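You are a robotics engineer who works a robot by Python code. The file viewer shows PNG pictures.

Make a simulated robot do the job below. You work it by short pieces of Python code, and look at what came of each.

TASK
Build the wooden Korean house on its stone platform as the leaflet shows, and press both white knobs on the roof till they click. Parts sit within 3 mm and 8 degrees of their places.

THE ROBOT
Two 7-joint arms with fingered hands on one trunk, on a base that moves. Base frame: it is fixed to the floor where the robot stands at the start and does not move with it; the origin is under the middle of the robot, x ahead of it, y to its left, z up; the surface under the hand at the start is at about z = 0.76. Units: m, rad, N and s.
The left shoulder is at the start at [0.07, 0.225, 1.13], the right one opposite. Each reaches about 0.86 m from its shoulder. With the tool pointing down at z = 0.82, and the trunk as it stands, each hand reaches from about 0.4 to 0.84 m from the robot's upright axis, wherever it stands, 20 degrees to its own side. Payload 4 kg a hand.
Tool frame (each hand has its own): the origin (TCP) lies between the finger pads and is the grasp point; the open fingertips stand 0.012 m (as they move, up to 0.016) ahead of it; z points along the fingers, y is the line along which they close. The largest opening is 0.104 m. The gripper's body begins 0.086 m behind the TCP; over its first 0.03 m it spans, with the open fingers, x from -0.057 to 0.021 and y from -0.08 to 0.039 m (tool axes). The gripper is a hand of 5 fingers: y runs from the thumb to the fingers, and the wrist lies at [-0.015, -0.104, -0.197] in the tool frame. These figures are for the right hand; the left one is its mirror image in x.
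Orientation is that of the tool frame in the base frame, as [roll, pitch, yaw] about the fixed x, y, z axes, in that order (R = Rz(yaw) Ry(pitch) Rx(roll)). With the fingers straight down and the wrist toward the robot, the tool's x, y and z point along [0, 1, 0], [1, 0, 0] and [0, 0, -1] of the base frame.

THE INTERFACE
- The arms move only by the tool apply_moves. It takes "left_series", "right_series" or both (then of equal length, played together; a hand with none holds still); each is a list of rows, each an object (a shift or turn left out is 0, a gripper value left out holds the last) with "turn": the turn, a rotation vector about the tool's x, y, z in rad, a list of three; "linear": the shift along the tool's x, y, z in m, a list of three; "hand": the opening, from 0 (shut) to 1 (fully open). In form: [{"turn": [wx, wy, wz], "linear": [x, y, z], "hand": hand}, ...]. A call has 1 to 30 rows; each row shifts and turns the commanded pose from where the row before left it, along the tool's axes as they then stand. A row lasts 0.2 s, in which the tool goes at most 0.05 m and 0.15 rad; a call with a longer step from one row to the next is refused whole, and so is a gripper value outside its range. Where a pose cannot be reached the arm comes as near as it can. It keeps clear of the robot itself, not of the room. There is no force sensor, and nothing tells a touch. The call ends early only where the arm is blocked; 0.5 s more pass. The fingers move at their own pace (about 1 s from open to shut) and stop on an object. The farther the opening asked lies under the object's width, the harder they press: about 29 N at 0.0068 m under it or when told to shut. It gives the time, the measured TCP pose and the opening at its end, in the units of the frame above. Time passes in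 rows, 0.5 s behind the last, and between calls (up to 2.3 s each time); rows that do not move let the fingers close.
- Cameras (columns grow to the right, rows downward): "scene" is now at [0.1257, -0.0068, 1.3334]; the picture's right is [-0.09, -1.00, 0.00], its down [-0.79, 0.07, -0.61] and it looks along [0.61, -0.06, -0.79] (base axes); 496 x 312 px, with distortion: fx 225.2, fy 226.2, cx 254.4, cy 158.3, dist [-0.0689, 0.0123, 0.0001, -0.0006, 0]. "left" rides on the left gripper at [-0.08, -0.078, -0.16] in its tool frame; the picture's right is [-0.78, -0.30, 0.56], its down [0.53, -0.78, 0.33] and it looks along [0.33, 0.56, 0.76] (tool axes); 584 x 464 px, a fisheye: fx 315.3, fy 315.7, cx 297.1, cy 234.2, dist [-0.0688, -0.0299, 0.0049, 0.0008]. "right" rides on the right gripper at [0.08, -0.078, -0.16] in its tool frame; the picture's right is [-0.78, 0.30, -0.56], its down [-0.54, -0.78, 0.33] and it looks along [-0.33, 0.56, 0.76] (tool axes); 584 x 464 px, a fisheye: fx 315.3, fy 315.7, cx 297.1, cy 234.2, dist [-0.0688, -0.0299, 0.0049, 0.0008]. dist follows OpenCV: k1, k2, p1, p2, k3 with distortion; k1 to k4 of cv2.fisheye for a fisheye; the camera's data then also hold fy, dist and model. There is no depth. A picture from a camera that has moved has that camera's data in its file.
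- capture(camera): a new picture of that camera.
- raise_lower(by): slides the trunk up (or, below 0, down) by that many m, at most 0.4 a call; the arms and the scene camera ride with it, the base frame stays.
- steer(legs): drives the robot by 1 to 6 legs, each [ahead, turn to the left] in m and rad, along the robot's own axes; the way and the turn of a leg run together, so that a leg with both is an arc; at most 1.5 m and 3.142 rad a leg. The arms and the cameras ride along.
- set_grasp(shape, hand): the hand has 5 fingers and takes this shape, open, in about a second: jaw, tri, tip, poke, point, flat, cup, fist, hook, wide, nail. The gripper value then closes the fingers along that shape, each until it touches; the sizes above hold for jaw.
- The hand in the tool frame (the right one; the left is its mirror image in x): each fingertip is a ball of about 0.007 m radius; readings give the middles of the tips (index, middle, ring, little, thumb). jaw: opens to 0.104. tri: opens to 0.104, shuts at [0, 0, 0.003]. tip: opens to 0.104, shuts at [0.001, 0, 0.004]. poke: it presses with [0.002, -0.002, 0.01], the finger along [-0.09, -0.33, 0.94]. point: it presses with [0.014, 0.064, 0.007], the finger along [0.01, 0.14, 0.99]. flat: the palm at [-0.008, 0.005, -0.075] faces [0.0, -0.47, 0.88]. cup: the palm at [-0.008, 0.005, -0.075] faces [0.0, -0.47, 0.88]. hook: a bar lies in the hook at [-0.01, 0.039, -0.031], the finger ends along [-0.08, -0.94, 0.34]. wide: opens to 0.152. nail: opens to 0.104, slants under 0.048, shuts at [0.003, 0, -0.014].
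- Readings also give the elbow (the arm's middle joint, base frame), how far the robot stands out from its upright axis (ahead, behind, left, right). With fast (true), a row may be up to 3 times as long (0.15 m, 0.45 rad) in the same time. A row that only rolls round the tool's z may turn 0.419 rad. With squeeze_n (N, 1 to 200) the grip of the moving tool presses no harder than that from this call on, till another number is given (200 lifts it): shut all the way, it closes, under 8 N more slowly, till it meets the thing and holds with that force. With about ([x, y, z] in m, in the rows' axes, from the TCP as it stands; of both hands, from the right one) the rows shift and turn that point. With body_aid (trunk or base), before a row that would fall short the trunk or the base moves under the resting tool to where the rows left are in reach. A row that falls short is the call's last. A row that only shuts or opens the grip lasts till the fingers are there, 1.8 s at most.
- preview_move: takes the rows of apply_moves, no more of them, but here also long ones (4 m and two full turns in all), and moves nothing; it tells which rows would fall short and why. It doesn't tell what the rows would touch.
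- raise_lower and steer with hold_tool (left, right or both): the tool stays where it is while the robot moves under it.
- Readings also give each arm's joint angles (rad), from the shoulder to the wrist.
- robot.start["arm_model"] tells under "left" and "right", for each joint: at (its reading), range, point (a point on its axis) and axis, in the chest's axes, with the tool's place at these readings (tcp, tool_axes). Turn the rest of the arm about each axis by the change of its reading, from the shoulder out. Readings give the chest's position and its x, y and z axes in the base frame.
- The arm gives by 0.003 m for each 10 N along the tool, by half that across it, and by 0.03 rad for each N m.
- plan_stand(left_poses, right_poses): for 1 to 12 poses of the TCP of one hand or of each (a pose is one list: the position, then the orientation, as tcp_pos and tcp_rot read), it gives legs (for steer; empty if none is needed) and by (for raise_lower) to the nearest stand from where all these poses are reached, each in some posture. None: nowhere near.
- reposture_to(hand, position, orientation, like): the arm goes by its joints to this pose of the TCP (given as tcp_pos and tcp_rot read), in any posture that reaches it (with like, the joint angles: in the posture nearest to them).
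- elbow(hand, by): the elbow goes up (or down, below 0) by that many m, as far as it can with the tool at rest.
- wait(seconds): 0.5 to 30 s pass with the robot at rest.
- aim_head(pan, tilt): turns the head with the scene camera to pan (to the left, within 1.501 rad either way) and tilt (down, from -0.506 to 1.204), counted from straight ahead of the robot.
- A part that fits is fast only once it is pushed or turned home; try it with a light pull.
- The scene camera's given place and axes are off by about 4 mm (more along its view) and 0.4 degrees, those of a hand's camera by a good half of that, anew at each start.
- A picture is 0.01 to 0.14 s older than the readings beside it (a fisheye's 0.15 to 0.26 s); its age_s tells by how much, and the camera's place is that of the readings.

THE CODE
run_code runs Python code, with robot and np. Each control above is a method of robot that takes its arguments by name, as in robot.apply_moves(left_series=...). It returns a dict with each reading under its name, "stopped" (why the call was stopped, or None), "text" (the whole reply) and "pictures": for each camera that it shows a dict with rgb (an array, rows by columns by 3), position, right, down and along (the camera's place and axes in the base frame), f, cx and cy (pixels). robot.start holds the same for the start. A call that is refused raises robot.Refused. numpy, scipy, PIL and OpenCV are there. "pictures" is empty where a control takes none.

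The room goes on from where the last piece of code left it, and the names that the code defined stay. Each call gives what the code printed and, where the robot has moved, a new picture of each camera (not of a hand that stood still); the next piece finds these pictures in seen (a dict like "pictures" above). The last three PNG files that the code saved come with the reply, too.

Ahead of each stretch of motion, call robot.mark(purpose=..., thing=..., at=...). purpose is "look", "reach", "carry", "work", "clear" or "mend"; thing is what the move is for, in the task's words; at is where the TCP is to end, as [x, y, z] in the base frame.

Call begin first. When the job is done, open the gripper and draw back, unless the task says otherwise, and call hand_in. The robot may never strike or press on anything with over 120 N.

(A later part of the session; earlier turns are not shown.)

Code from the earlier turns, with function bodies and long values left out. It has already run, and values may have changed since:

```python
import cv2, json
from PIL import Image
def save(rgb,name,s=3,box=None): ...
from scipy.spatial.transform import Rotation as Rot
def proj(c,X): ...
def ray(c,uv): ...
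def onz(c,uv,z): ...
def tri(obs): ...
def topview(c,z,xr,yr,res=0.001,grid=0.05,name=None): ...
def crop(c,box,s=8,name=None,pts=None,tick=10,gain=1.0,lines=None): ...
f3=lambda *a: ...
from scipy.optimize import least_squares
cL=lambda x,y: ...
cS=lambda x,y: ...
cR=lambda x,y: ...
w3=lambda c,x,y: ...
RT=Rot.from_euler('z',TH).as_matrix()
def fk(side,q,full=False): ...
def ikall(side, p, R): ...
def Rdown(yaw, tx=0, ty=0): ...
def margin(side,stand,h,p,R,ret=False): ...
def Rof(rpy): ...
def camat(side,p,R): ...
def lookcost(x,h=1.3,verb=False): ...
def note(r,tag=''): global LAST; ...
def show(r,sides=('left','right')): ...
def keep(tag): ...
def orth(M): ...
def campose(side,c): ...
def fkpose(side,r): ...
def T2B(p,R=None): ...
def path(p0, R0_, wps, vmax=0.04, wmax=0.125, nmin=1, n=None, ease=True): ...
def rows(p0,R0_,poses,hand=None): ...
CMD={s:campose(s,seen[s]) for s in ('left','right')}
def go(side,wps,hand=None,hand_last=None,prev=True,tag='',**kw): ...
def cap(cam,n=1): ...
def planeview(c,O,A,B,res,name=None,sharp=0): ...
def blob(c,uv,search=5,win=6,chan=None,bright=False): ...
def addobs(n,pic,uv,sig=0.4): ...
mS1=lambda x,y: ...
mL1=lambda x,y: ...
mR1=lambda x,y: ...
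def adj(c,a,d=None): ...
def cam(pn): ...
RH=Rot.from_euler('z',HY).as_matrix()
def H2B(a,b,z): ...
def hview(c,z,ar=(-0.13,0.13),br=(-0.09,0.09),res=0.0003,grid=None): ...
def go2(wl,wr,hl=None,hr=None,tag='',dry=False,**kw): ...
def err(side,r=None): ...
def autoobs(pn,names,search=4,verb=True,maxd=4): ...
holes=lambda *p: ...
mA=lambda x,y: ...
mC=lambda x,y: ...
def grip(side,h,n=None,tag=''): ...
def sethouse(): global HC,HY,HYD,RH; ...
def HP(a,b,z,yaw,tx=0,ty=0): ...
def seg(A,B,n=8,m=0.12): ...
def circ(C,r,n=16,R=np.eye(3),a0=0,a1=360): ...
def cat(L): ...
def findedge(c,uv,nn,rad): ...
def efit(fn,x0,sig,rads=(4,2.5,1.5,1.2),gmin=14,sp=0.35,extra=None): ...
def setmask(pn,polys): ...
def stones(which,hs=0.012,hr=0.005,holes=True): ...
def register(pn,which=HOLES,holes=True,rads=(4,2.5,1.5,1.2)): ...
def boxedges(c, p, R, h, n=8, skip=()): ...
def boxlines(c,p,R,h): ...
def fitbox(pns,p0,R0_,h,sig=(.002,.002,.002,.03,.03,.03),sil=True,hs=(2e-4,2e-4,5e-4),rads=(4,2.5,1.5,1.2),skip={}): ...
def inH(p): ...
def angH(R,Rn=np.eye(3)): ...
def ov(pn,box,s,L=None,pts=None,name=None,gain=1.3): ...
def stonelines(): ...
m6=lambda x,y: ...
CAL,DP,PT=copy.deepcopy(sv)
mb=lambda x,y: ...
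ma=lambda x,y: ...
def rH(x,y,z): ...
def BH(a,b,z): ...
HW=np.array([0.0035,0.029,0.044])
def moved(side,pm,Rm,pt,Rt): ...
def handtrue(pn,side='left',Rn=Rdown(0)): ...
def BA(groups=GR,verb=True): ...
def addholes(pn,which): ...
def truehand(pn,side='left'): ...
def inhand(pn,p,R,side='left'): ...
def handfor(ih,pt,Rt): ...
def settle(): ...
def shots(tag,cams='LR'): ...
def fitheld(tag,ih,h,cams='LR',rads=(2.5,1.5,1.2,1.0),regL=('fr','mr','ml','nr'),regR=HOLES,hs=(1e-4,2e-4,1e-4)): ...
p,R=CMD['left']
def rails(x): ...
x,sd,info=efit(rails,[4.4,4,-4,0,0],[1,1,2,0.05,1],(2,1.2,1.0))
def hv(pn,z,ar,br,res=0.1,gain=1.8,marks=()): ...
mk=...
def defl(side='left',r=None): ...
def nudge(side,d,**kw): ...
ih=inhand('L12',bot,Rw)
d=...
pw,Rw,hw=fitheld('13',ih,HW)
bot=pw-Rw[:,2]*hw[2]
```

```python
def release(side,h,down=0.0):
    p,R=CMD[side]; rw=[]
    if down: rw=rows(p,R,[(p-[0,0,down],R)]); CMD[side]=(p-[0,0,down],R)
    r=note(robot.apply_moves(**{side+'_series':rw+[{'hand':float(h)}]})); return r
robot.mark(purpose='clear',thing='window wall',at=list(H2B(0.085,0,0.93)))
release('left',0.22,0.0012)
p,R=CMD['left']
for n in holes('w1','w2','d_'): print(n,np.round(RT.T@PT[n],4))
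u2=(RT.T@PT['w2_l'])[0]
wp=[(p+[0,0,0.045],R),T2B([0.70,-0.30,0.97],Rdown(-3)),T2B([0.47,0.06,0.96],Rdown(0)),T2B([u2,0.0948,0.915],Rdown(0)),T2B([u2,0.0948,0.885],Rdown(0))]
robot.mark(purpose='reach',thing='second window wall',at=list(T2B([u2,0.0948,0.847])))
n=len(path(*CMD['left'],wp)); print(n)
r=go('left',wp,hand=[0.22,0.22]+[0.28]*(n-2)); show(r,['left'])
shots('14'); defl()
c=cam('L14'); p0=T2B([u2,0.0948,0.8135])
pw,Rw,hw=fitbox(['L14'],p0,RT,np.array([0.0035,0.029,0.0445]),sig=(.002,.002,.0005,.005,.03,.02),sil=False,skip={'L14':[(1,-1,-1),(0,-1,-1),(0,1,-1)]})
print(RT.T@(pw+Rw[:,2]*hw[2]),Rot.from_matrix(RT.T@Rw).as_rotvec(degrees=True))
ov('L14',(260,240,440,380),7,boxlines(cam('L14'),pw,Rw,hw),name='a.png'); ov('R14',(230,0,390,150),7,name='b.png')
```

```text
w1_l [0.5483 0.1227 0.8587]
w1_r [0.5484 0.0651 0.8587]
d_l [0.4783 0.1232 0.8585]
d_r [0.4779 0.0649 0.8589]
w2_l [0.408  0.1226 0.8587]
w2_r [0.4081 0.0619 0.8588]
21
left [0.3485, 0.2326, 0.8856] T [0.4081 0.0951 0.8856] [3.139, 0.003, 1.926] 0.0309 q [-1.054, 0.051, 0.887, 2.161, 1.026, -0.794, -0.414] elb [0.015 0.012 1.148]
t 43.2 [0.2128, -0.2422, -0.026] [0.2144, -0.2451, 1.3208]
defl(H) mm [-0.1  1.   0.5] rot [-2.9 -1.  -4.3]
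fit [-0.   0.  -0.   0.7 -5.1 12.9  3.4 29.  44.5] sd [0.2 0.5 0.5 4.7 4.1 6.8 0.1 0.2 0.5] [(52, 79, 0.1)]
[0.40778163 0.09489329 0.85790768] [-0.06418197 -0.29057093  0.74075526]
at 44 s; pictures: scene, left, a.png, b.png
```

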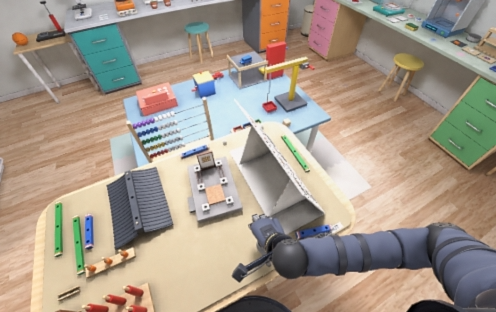

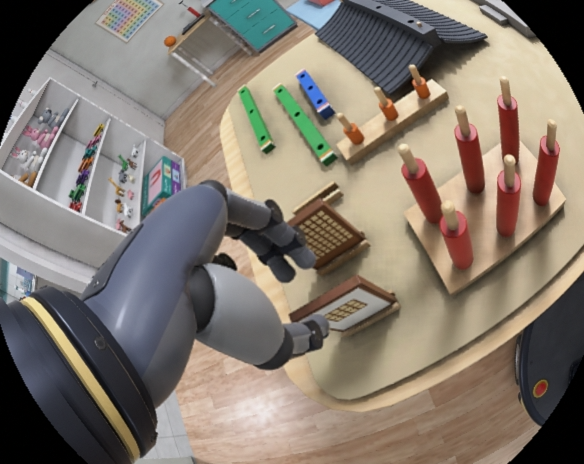

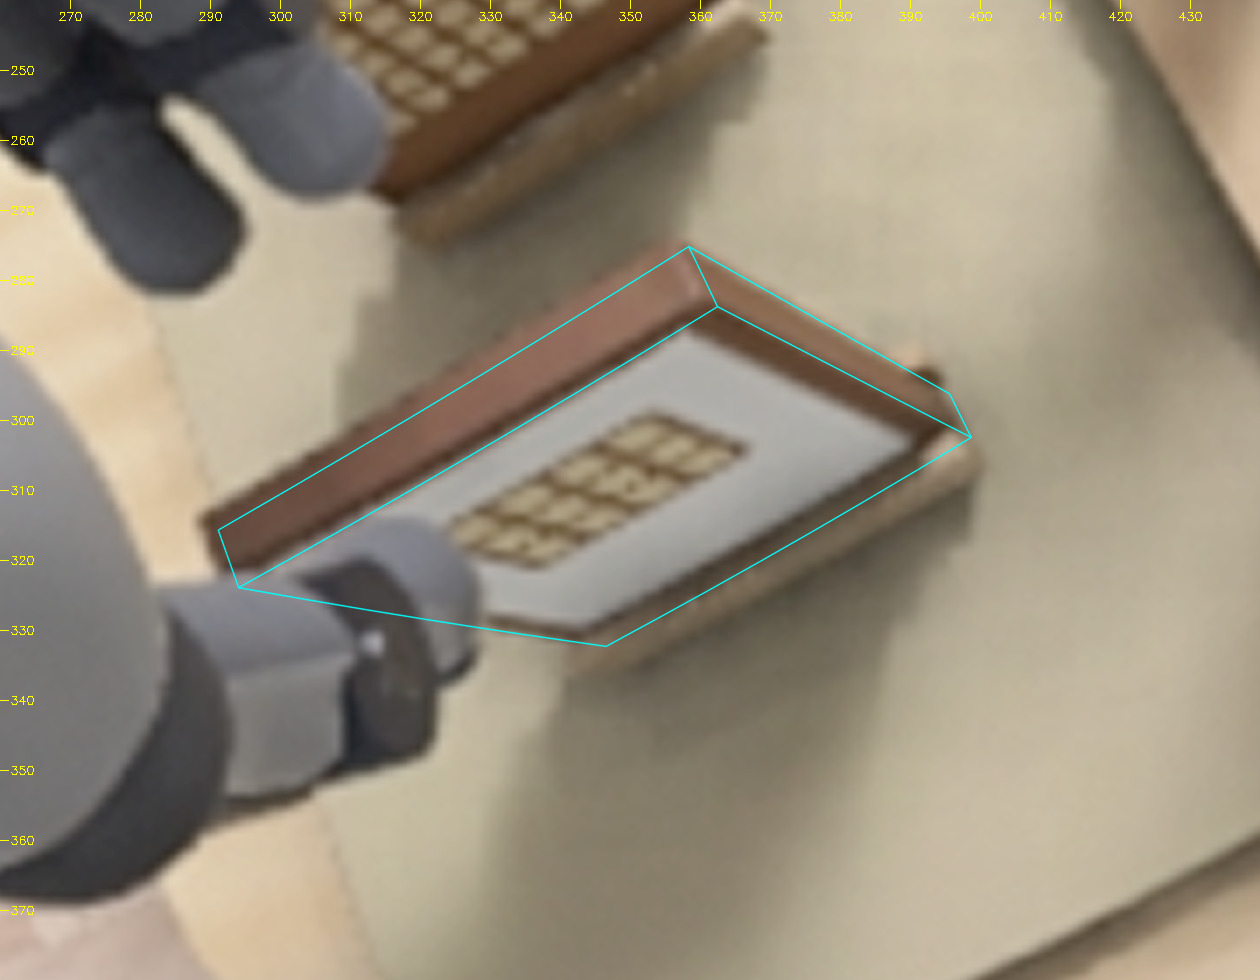

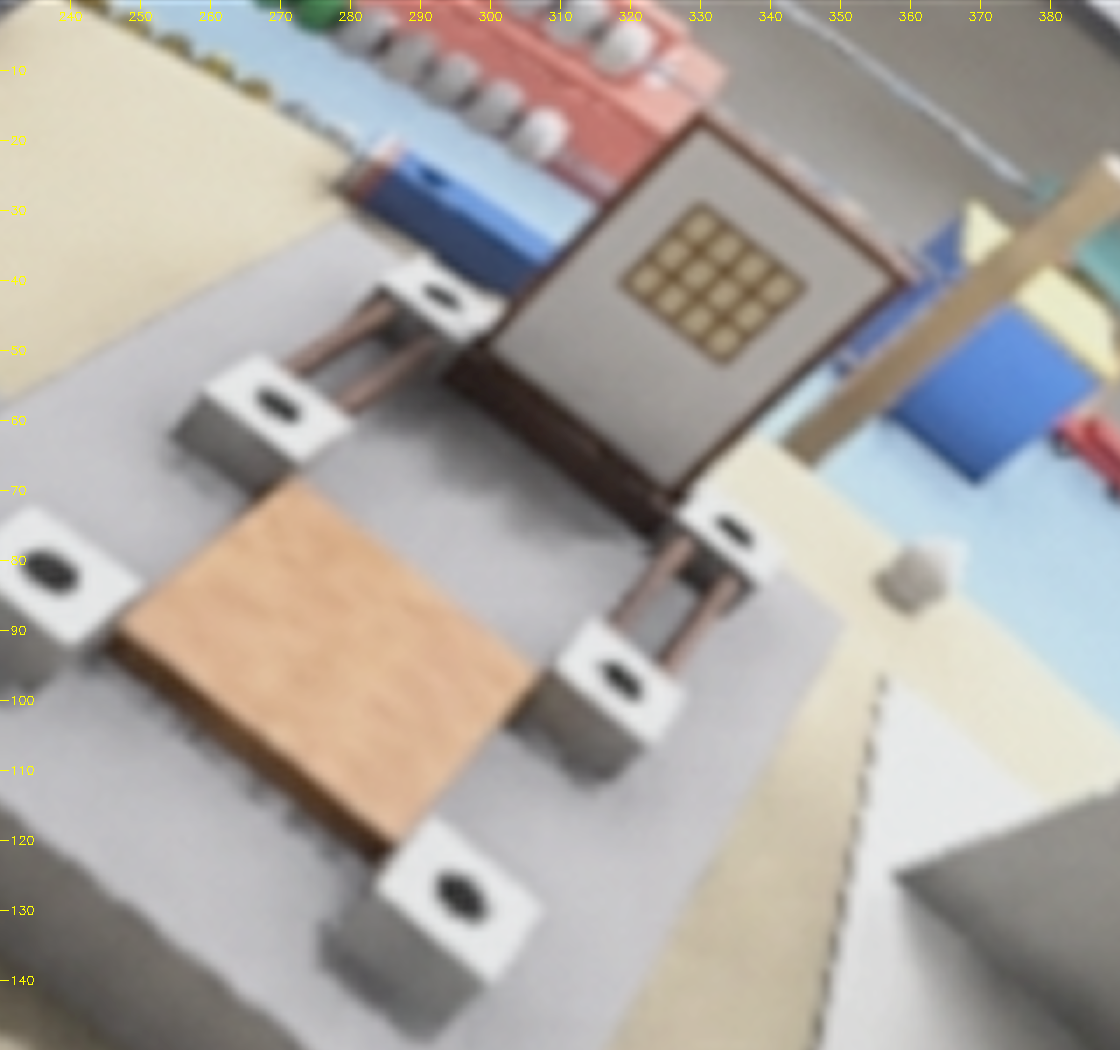

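```python
def xyzR(u,v,z,yaw,tx=0,ty=0): return T2B([u,v,z],Rdown(yaw,tx,ty))
p,R=xyzR(0.4088,0.0955,0.847,0)
robot.mark(purpose='reach',thing='second window wall',at=list(p))
go('left',[(p,R)],hand=0.25,vmax=0.025); grip('left',0,10)
wp=[(p+[0,0,0.04],R),xyzR(0.43,0.085,0.975,-8),xyzR(0.56,-0.13,0.99,-50),HP(0.035,-0.035,0.98,-85),HP(0.0425,-0.0425,0.95,-86),HP(0.0425,-0.0425,0.897,-86)]
robot.mark(purpose='carry',thing='second window wall',at=list(H2B(0.0425,-0.0425,0.872)))
r=go('left',wp); show(r,['left'])
shots('15'); defl()
RS=RH@Rot.from_euler('z',-90,degrees=True).as_matrix()
register('L15',['mr','ml','nr','nl']); register('R15',['mr','ml','nr','nl','fl']); handtrue('L15',Rn=Rdown(-90))
ph,Rh=truehand('L15'); Rg=Rh@ih[1]; pg=ph+Rh@ih[0]+Rg[:,2]*HW[2]
ov('L15',(260,220,470,440),6,boxlines(cam('L15'),pg,Rg,HW)+stonelines(),name='a.png'); ov('R15',(270,0,400,130),9,boxlines(cam('R15'),pg,Rg,HW),name='b.png',gain=1.6)
```

```text
open 0.0025 [[-0.008, 0.0078, 0.0038], [0.0095, 0.0075, 0.0043], [0.0249, -0.0065, -0.0569], [0.0358, -0.0078, -0.0625], [0.0005, -0.011, 0.0033]]
left [0.8472, -0.1881, 0.8962] T [ 0.7268 -0.4742  0.8962] [-3.141, -0.002, 0.275] 0.0012 q [0.806, 0.171, -0.586, 0.92, 1.061, -1.215, -1.03] elb [ 0.508 -0.175  1.11 ]
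t 51.8 [0.2128, -0.2422, -0.026] [0.2156, -0.2449, 1.3222]
defl(H) mm [-0.9  0.7 -0.2] rot [ 0.7 -2.  -1.6]
L15 reg [ 0.73  0.89 -1.27  0.38  0.12  0.48 11.98  5.29] [(122, 128, 0.07)]
R15 reg [ 0.51  0.56 -0.53  0.57 -0.16  0.19 12.15  4.7 ] [(156, 160, 0.08)]
L15 place [ 39.3 -42.2  89. ] [ 0.05 -0.12  4.01] true [ 40.3 -41.4  87.7] [ 0.07 -0.11  4.03] cmd [ 42.5 -42.5  89.3] [0. 0. 4.]
at 52 s; pictures: scene, left, a.png, b.png
```

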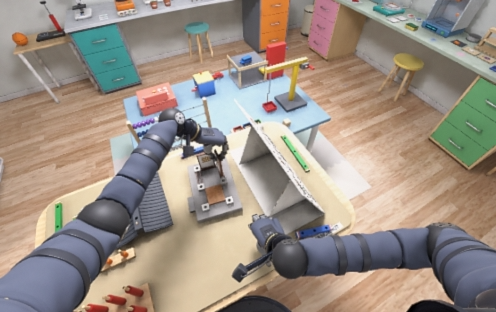

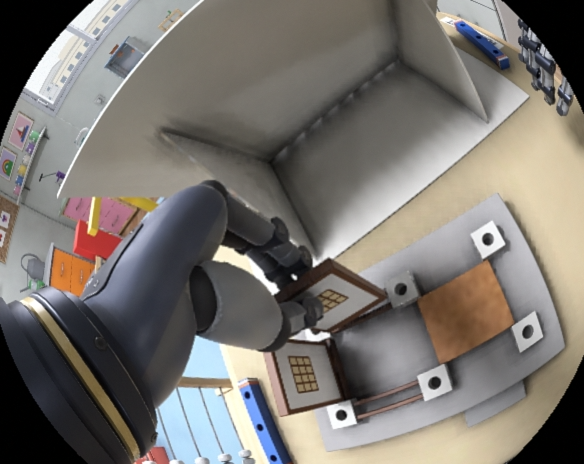

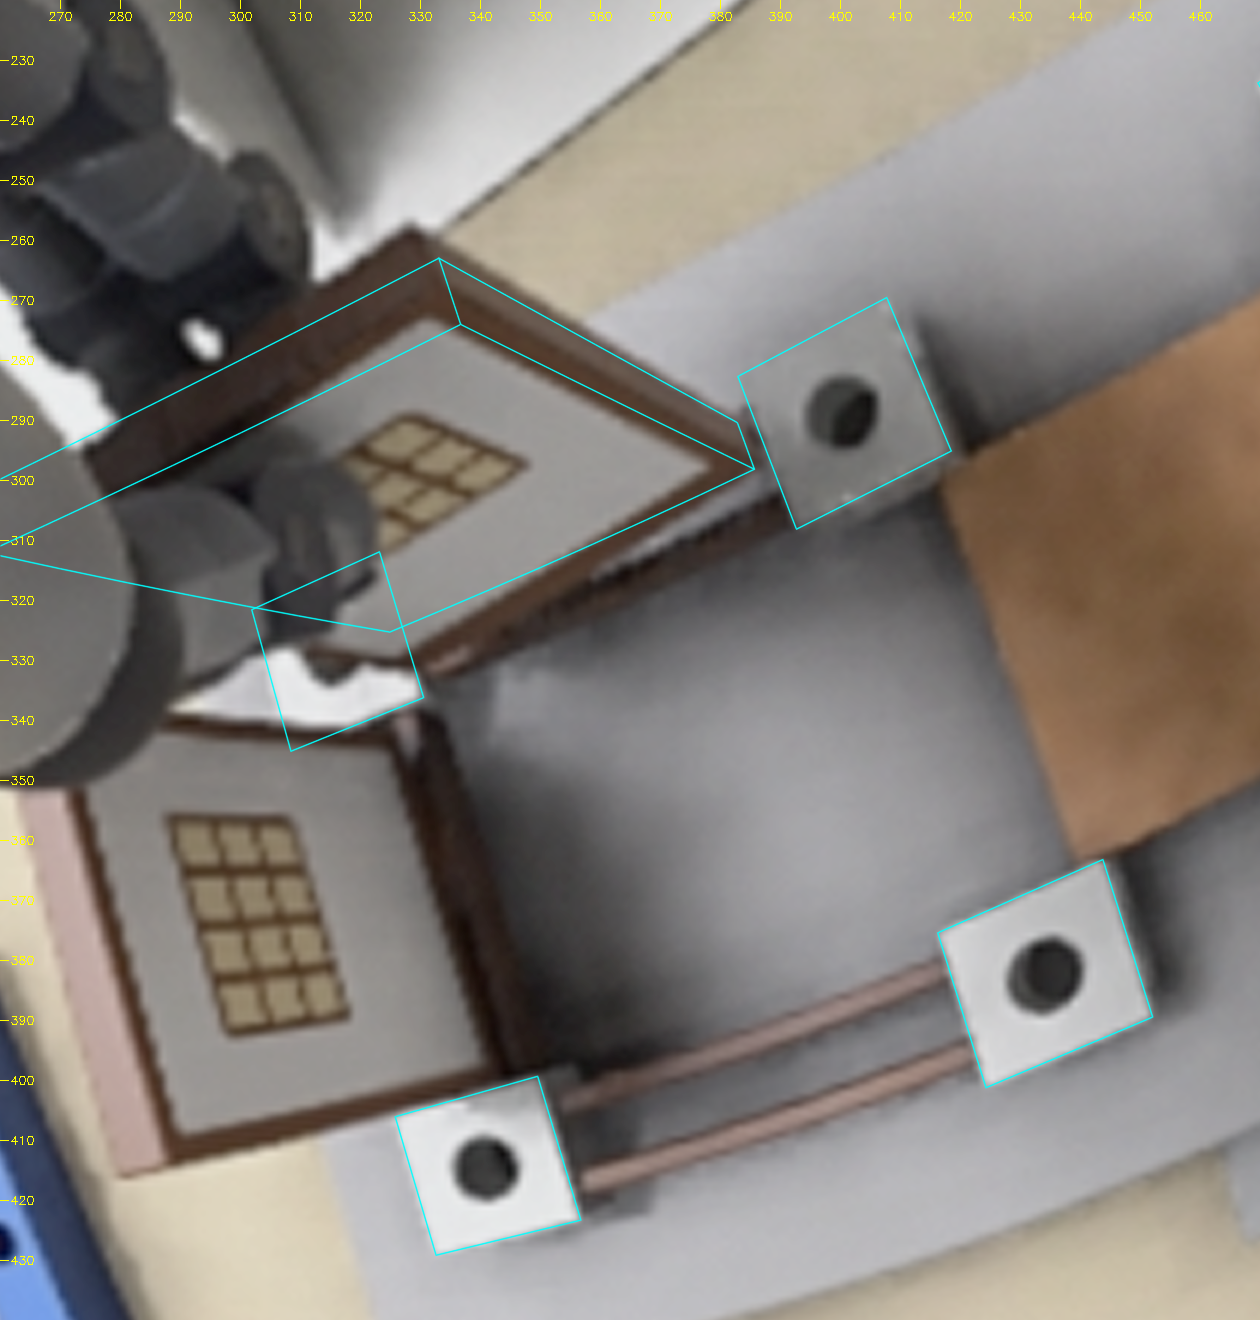

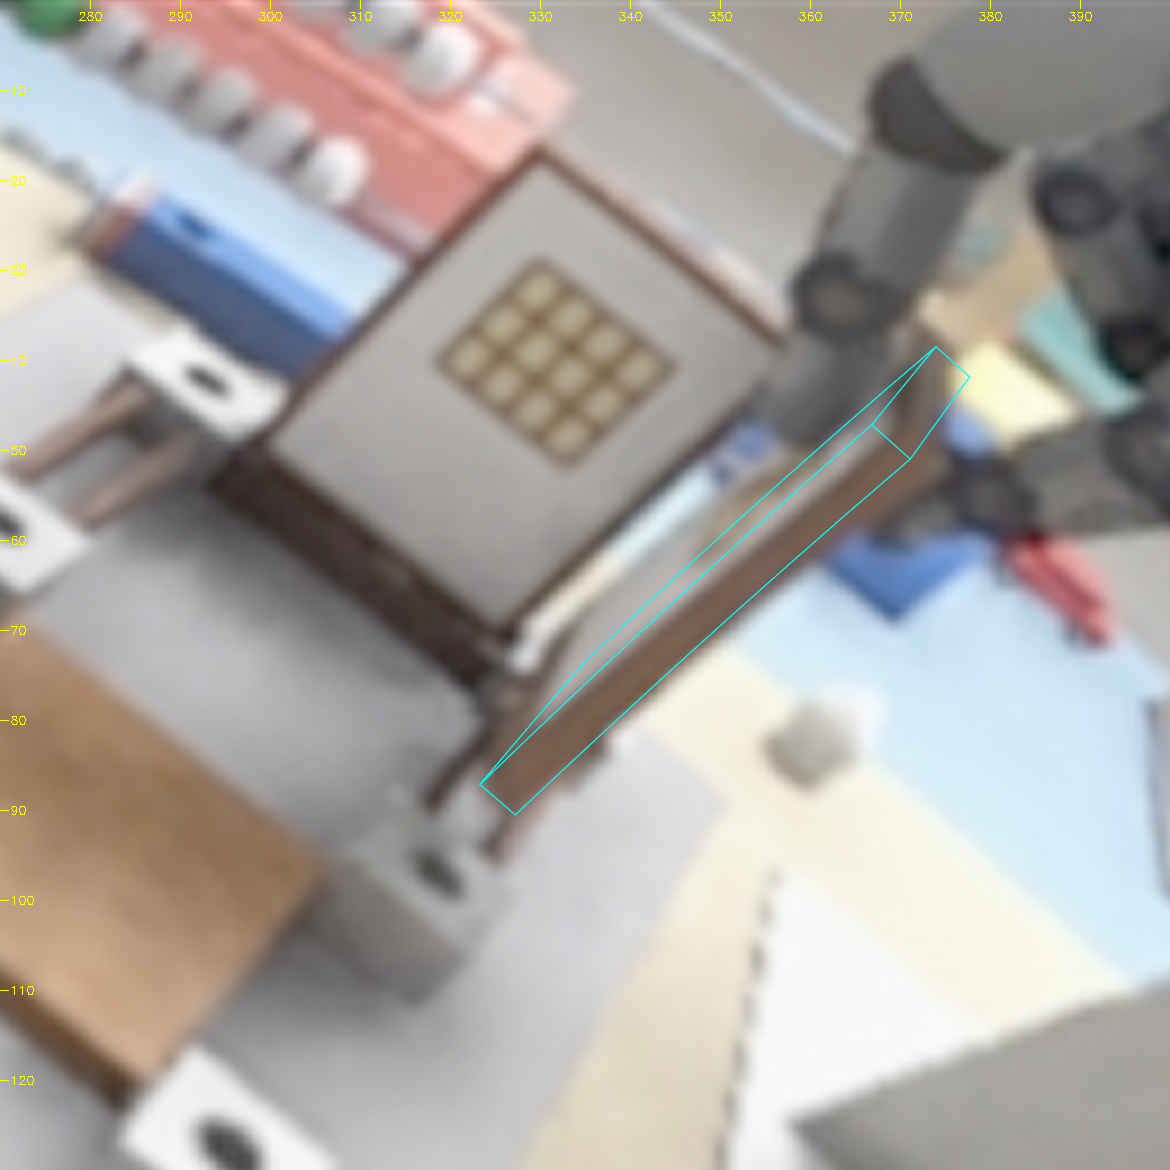

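```python
def posefrompts(obs,p0,R0_,sig=(.004,.004,.003,.08,.08,.1)):
    cs={pn:cam(pn) for pn,_,_ in obs}
    def res(x):
        p=p0+x[:3];R=Rot.from_rotvec(x[3:]).as_matrix()@R0_
        return np.r_[np.concatenate([(proj(cs[pn],p+R@(np.array(l)*1e-3))-np.array(uv))/0.6 for pn,uv,l in obs]),x/np.array(sig)]
    o=least_squares(res,np.zeros(6),x_scale=1e-2); x=o.x; print('pts res',np.round(o.fun[:-6]*0.6,1))
    return p0+x[:3],Rot.from_rotvec(x[3:]).as_matrix()@R0_
def fitwall(pns,p0,R0_,G,gs,rads=(1.5,1.2,1.0),inner=True,skipbot=False):
    # G: hx,hy,hz, inner hy, inner top, inner bottom
    cs=[cam(p) for p in pns]; h=np.array(G[:3]); E=[[e for e in boxedges(c,p0,R0_,h) if not(skipbot and e[2]!=2 and e[4]==-1)] for c in cs]
    face=[(R0_.T@(c['position']-p0)) for c in cs]
    def fn(x):
        p=p0+x[:3];R=Rot.from_rotvec(x[3:6]).as_matrix()@R0_; s=x[6:9]/h; out=[]
        for c,es,q in zip(cs,E,face):
            graz=abs(q[0])/np.linalg.norm(q)<0.2
            L=[seg(p+R@(e[0]*s),p+R@(e[1]*s),max(3,int(h[e[2]]/0.003)),0.1 if h[e[2]]>0.01 else 0.3) for e in es]
            if inner and not graz:
                xx=np.sign(q[0])*x[6]; Q=[p+R@np.array([xx,i*x[9],z]) for i,z in ((-1,x[10]),(1,x[10]),(1,x[11]),(-1,x[11]))]
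                L+=[seg(Q[i],Q[(i+1)%4],12,0.08) for i in range(4)]
            out.append((c,)+cat(L))
        return out
    x,sd,info=efit(fn,np.r_[np.zeros(6),G],np.r_[.002,.002,.002,.03,.03,.03,gs],rads); print('fit',np.round(x*1e3,1),'sd',np.round(sd[:6]*1e3,1),info)
    return p0+x[:3],Rot.from_rotvec(x[3:6]).as_matrix()@R0_,x[6:]
WG=np.array([3.5,29,44,26,41,-33.5])*1e-3
for t,b,an in (('10',(85.5,-1,49),(-0.3,-0.2,0.7)),('12',(84.2,0.8,44),(-0.1,-0.5,0))):
    pw,Rw,g=fitwall(['L'+t,'R'+t],BH(*b),rH(*an),WG,[1e-4,2e-4,1e-3,1e-3,1e-3,1e-3]); print(inH(pw-Rw[:,2]*g[2]),angH(Rw))
WG=g.copy(); HW=WG[:3].copy()
a=lambda x,y:(260+x/6,220+y/6); b=lambda x,y:(270+x/9,y/9); G=WG*1e3
pw,Rw=posefrompts([('L15',a(410,222),(3.5,-29,G[2])),('L15',a(750,468),(-3.5,-29,-G[2])),('L15',a(430,667),(-3.5,29,-G[2])),('L15',a(428,319),(-3.5,-G[3],G[4])),('L15',a(708,465),(-3.5,-G[3],G[5])),('R15',b(497,798),(0,-29,-G[2]))],pg,Rg)
pw,Rw,g=fitwall(['L15','R15'],pw,Rw,WG,[1e-4]*6); bot=pw-Rw[:,2]*g[2]; print('bottom',inH(bot),'ang',angH(Rw,RH.T@RS))
ov('L15',(280,240,420,360),9,boxlines(cam('L15'),pw,Rw,HW),name='a.png',gain=1.6); ov('R15',(300,20,400,110),11,boxlines(cam('R15'),pw,Rw,HW),name='b.png',gain=1.6)
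```

```text
fit [ -0.6  -0.1   0.6   8.2  -6.   -1.8   3.6  29.3  45.   25.5  42.1 -33.9] sd [0.1 0.1 0.2 2.3 1.8 3.6] [(78, 126, 0.14), (100, 109, 0.13)]
[85.4 -0.9  4.6] [ 0.09 -0.63  0.6 ]
fit [ -0.4  -0.   -0.1  -2.4   6.3   0.8   3.6  29.1  43.8  25.4  43.3 -32.8] sd [0.1 0.1 0.2 2.2 1.8 3.5] [(87, 126, 0.23), (98, 109, 0.14)]
[83.9  0.7  0.1] [-0.16 -0.12  0.05]
pts res [ 1.4  1.5  1.9 -0.9 -2.2  1.1 -1.7 -1.1  0.3 -0.4 -0.3  0.9]
fit [ -1.    0.8   1.4  -5.8 -14.2  -3.2   3.6  29.2  43.7  25.3  43.3 -32.8] sd [0.1 0.1 0.3 1.4 2.4 2.6] [(80, 126, 0.13), (53, 78, 0.23)]
bottom [ 40.1 -38.3  10.2] ang [ 1.71 -0.05  6.41]
at 52 s; pictures: a.png, b.png
```

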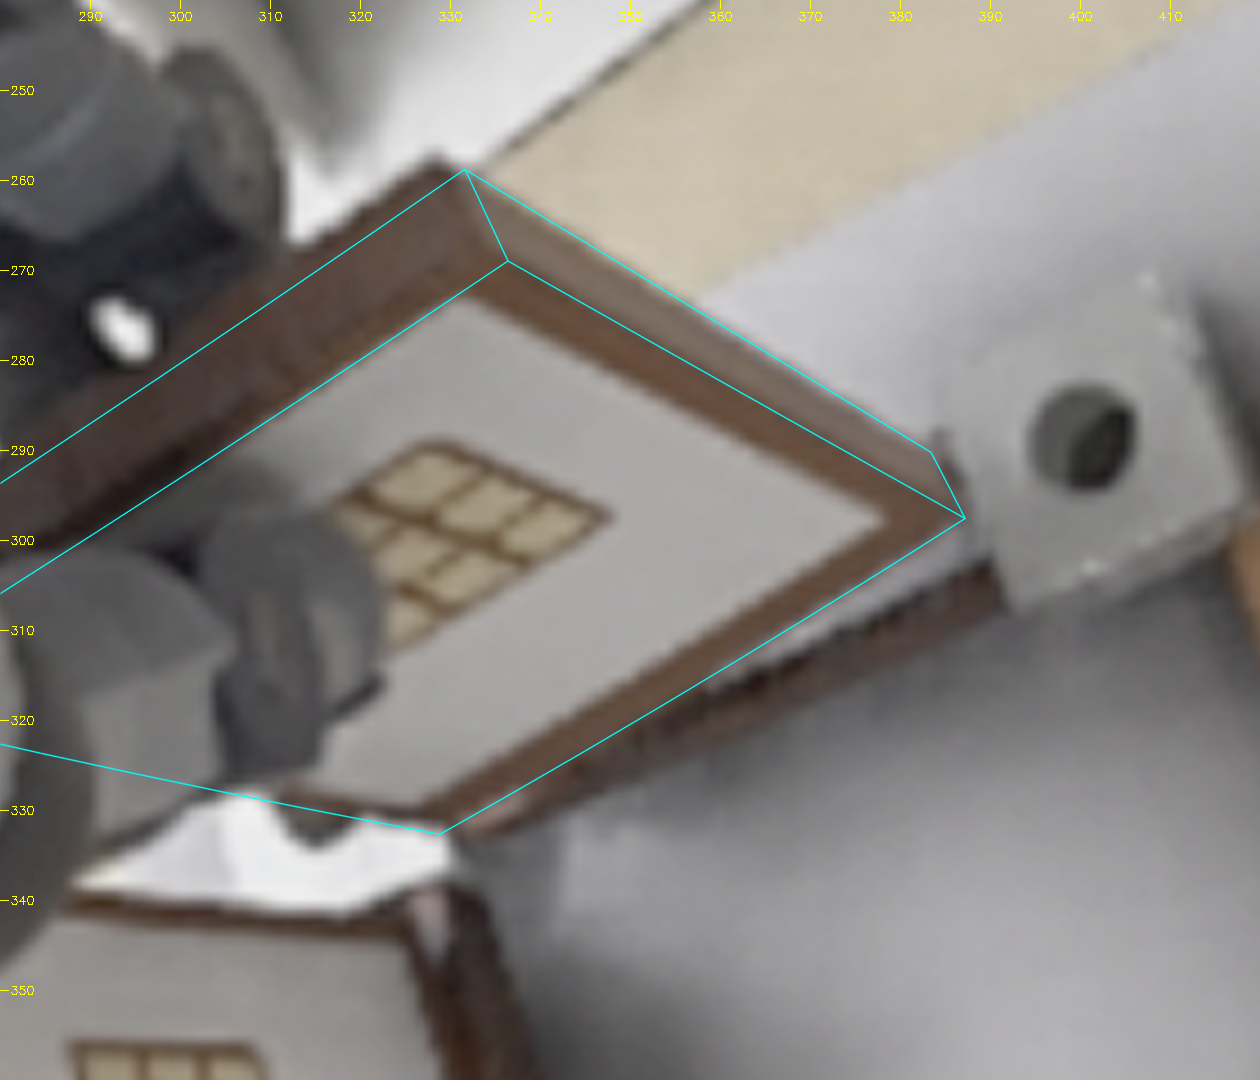

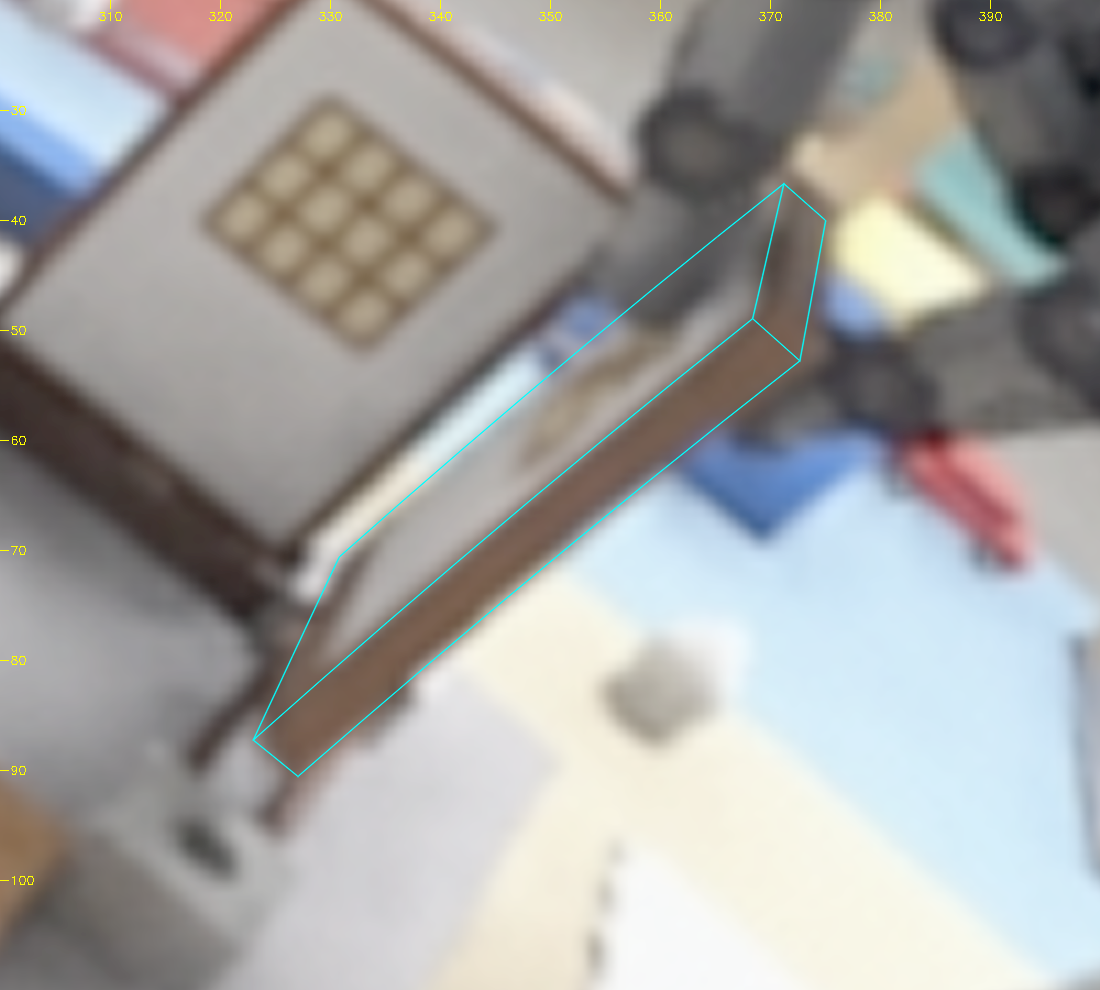

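```python
WG=np.array([3.55,29.2,45,25.5,41.8,-33.9])*1e-3; HW=WG[:3].copy(); G=WG*1e3
pw,Rw=posefrompts([('L15',a(410,222),(3.5,-29,G[2])),('L15',a(750,468),(-3.5,-29,-G[2])),('L15',a(430,667),(-3.5,29,-G[2])),('L15',a(428,319),(-3.5,-G[3],G[4])),('L15',a(708,465),(-3.5,-G[3],G[5])),('R15',b(497,798),(0,-29,-G[2]))],pg,Rg)
pw,Rw,g=fitwall(['L15','R15'],pw,Rw,WG,[1e-4,1e-4,2e-4,1e-4,5e-4,3e-4]); bot=pw-Rw[:,2]*g[2]; print('bottom',inH(bot),'ang',angH(Rw,RH.T@RS))
ov('L15',(280,240,420,360),9,boxlines(cam('L15'),pw,Rw,HW),name='a.png',gain=1.6); ov('R15',(300,20,400,110),11,boxlines(cam('R15'),pw,Rw,HW),name='b.png',gain=1.6)
```

```text
pts res [ 0.1  0.8  1.9 -0.7 -2.3  0.9 -0.5 -0.5  0.5 -0.3 -0.5  1.1]
fit [ -0.8   0.7   2.2   3.9  -3.3   1.3   3.5  29.3  45.2  25.4  41.1 -33.9] sd [0.1 0.1 0.2 1.7 2.5 2.5] [(85, 129, 0.15), (69, 81, 0.25)]
bottom [ 40.  -38.   10.4] ang [2.15 0.2  6.36]
at 52 s; pictures: a.png, b.png
```

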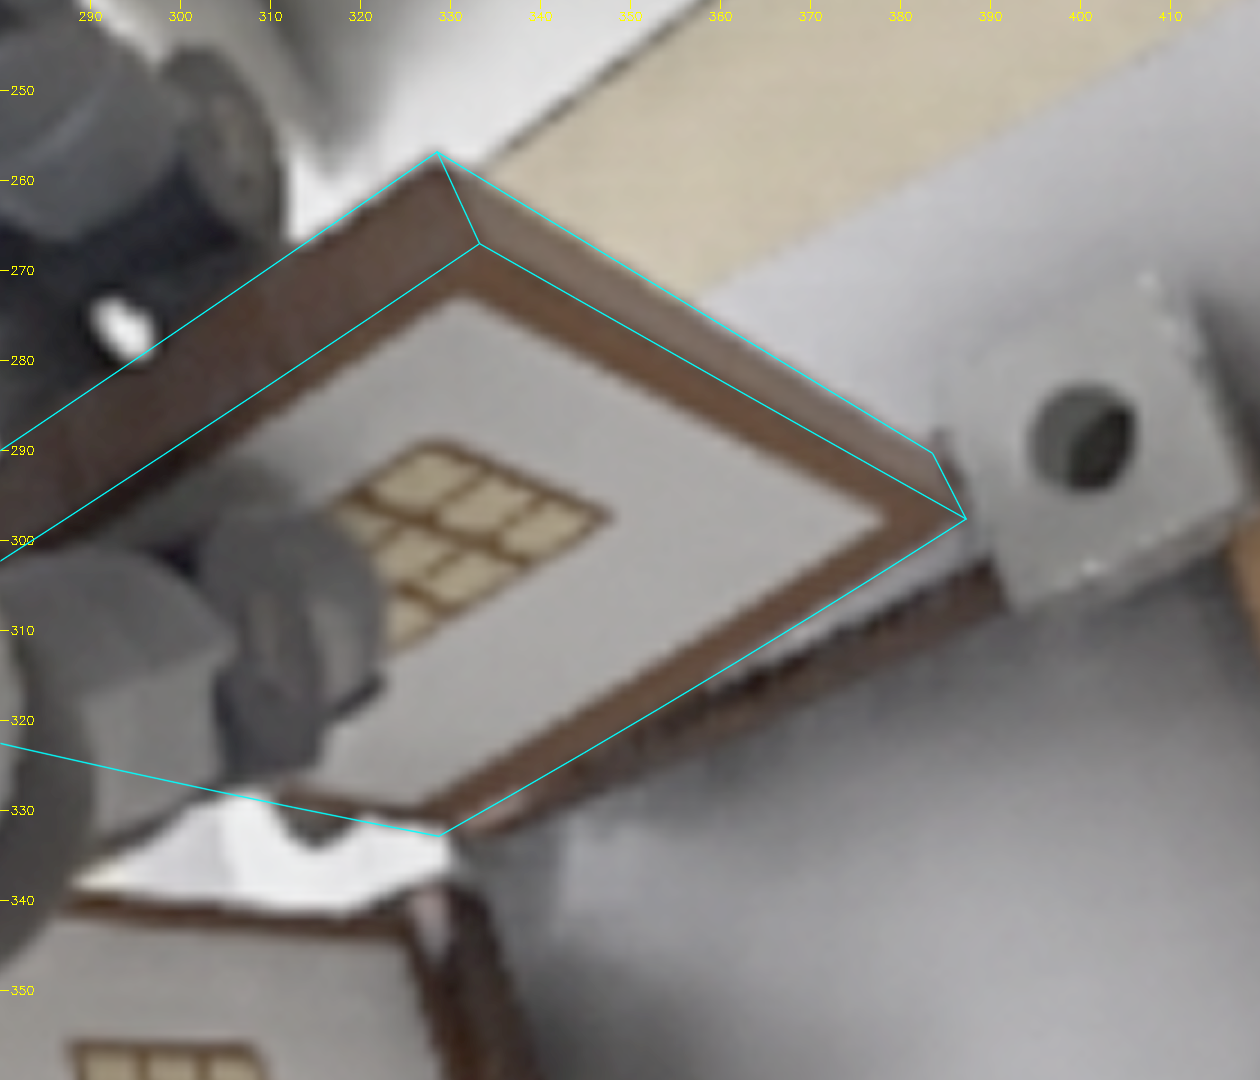

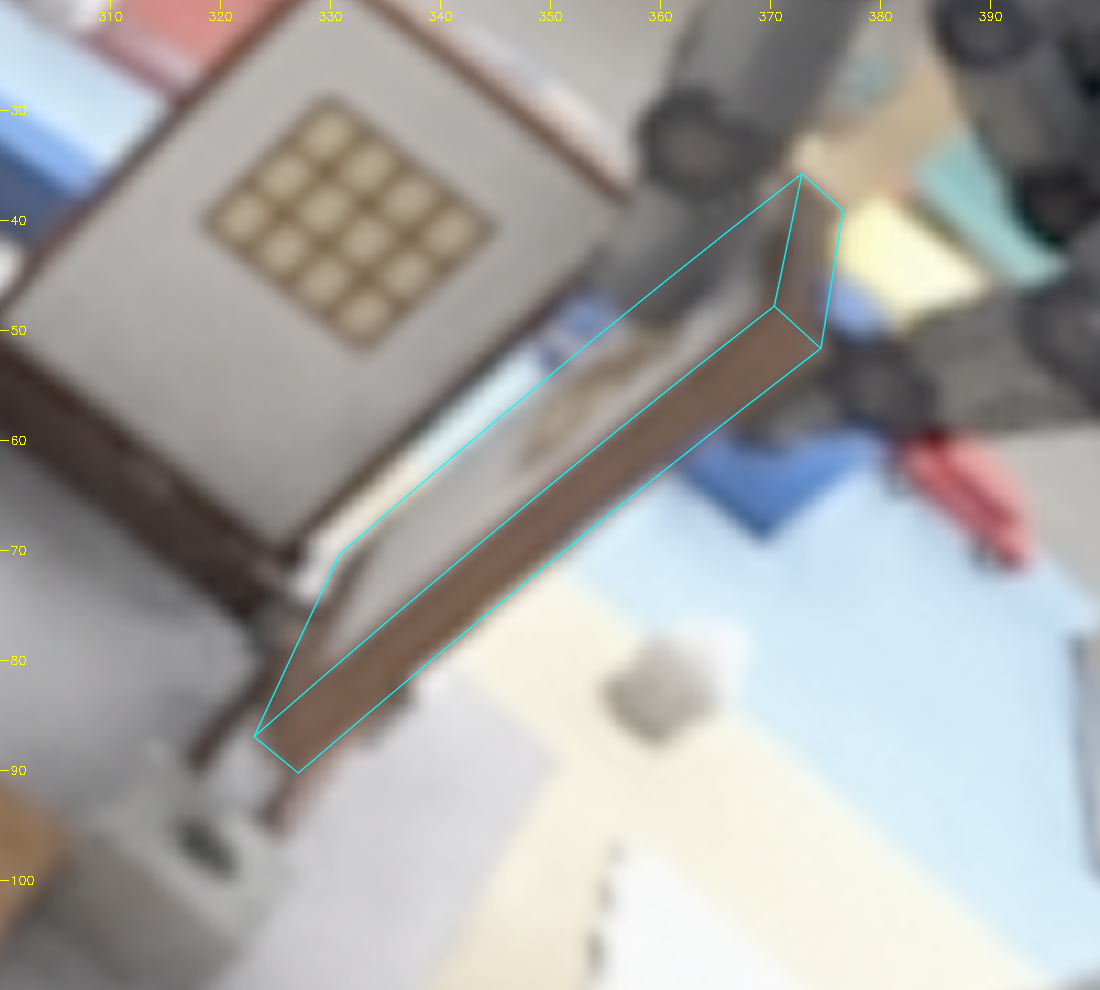

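```python
WG[4]=0.0412
def measwall(tag,ih,regL,regR,Rn,G=None,boxR=(300,20,400,110),**kw):
    G=WG if G is None else G
    shots(tag); defl(); register('L'+tag,regL); register('R'+tag,regR)
    ph,Rh=truehand('L'+tag); Rg=Rh@ih[1]; pg=ph+Rh@ih[0]+Rg[:,2]*G[2]
    pw,Rw,g=fitwall(['L'+tag,'R'+tag],pg,Rg,G,[1e-4,1e-4,2e-4,1e-4,2e-4,2e-4],**kw); bot=pw-Rw[:,2]*g[2]
    print('pred',inH(ph+Rh@ih[0]),'bottom',inH(bot),'ang',angH(Rw,RH.T@Rn))
    A=ov('L'+tag,(290,240,410,350),7,boxlines(cam('L'+tag),pw,Rw,g[:3]),gain=1.6); B=ov('R'+tag,boxR,7,boxlines(cam('R'+tag),pw,Rw,g[:3]),gain=1.6)
    side_by([A,B],'a.png'); return bot,Rw
def side_by(ims,name):
    H=max(i.shape[0] for i in ims); Image.fromarray(np.hstack([np.pad(i,((0,H-i.shape[0]),(0,4),(0,0))) for i in ims])).save(name)
ih=inhand('L15',bot,Rw)
go('left',[moved('left',bot,Rw,BH(42.5,-42.5,7),RS),moved('left',bot,Rw,BH(42.5,-42.5,2.5),RS)],vmax=0.008,wmax=0.06)
bot,Rw=measwall('16',ih,['mr','ml','nr','nl'],['mr','ml','nr','nl','fl'],RS)
```

```text
defl(H) mm [0.7 1.5 0.5] rot [ 1.9 -3.1  0.4]
L16 reg [-0.37  1.32  0.33  1.32 -0.32 -0.29 12.04  5.27] [(121, 128, 0.07)]
R16 reg [ 0.46  0.72 -0.56  0.31 -0.12 -0.17 12.1   4.68] [(157, 160, 0.08)]
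fit [ -0.3  -0.1   0.1  -6.4  14.8 -15.3   3.5  29.3  45.3  25.4  41.2 -33.9] sd [0.1 0.1 0.2 1.4 2.1 2.4] [(85, 129, 0.13), (69, 81, 0.19)]
pred [ 43.6 -42.1   2.8] bottom [ 42.6 -42.3   2.6] ang [-0.04  1.   -0.9 ]
at 54 s; pictures: scene, left, a.png
```

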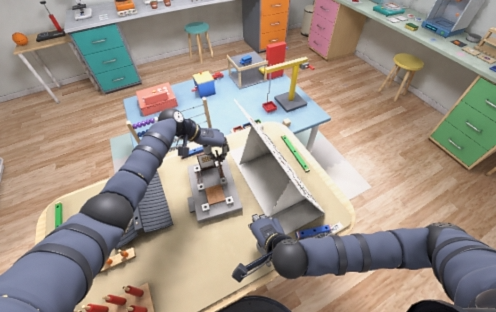

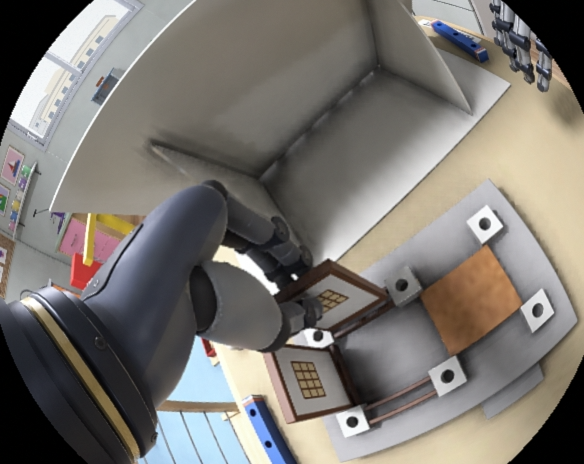

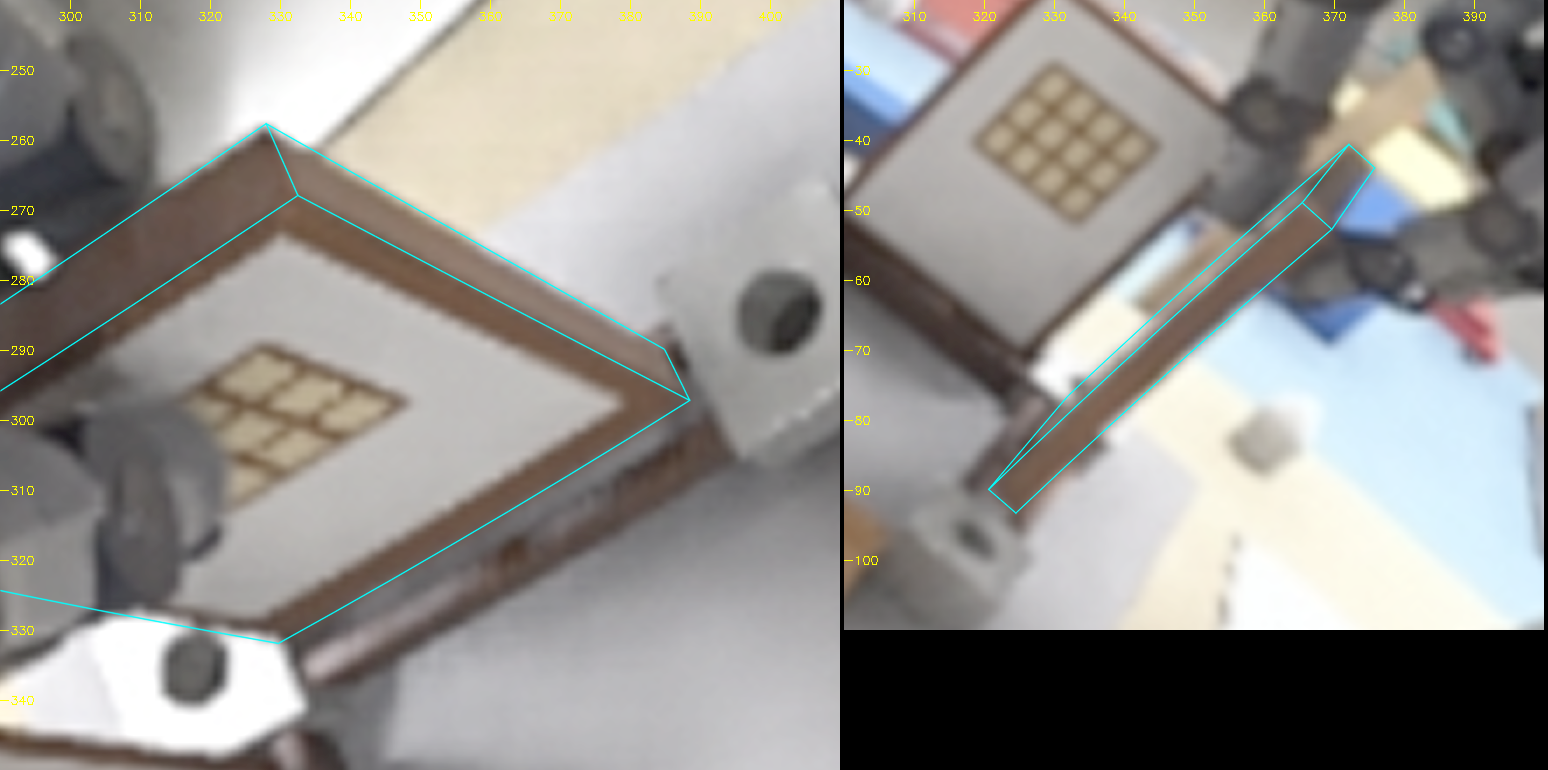

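```python
def insertwall(bot,Rw,a,b,Rn):
    go('left',[moved('left',bot,Rw,BH(a,b,0.5),Rn),moved('left',bot,Rw,BH(a,b,-7),Rn)],vmax=0.005,wmax=0.02,prev=False); d=defl()
    if d[2]<2.2: nudge('left',[0,0,-6.7],vmax=0.005); d=defl(); return d[2]<2.5
    return False
ih=inhand('L16',bot,Rw)
ok=insertwall(bot,Rw,42.5,-42.5,RS); print(ok)
bot,Rw=measwall('17',ih,['mr','ml','nr','nl'],['mr','ml','nr','nl','fl'],RS,skipbot=True)
```

```text
defl(H) mm [ 0.9 -0.3  5.6] rot [-6.4 -4.4 -1.4]
False
defl(H) mm [ 0.7 -0.2  5.4] rot [-6.4 -4.4 -1.4]
L17 reg [ 0.79  2.03 -0.86  0.89 -0.55  1.61 11.99  5.31] [(124, 128, 0.07)]
R17 reg [ 0.03 -0.47  0.09 -1.45 -0.88  0.07 12.12  4.64] [(157, 160, 0.08)]
fit [ -1.2   0.3   1.5  -0.2  56.7 -23.1   3.6  29.3  45.   25.4  41.2 -34. ] sd [0.1 0.1 0.2 1.6 2.5 2.5] [(75, 117, 0.12), (60, 69, 0.24)]
pred [ 43.7 -44.2  -1.3] bottom [ 40.1 -43.2   0.2] ang [ 0.11  3.05 -1.31]
at 56 s; pictures: scene, left, a.png
```

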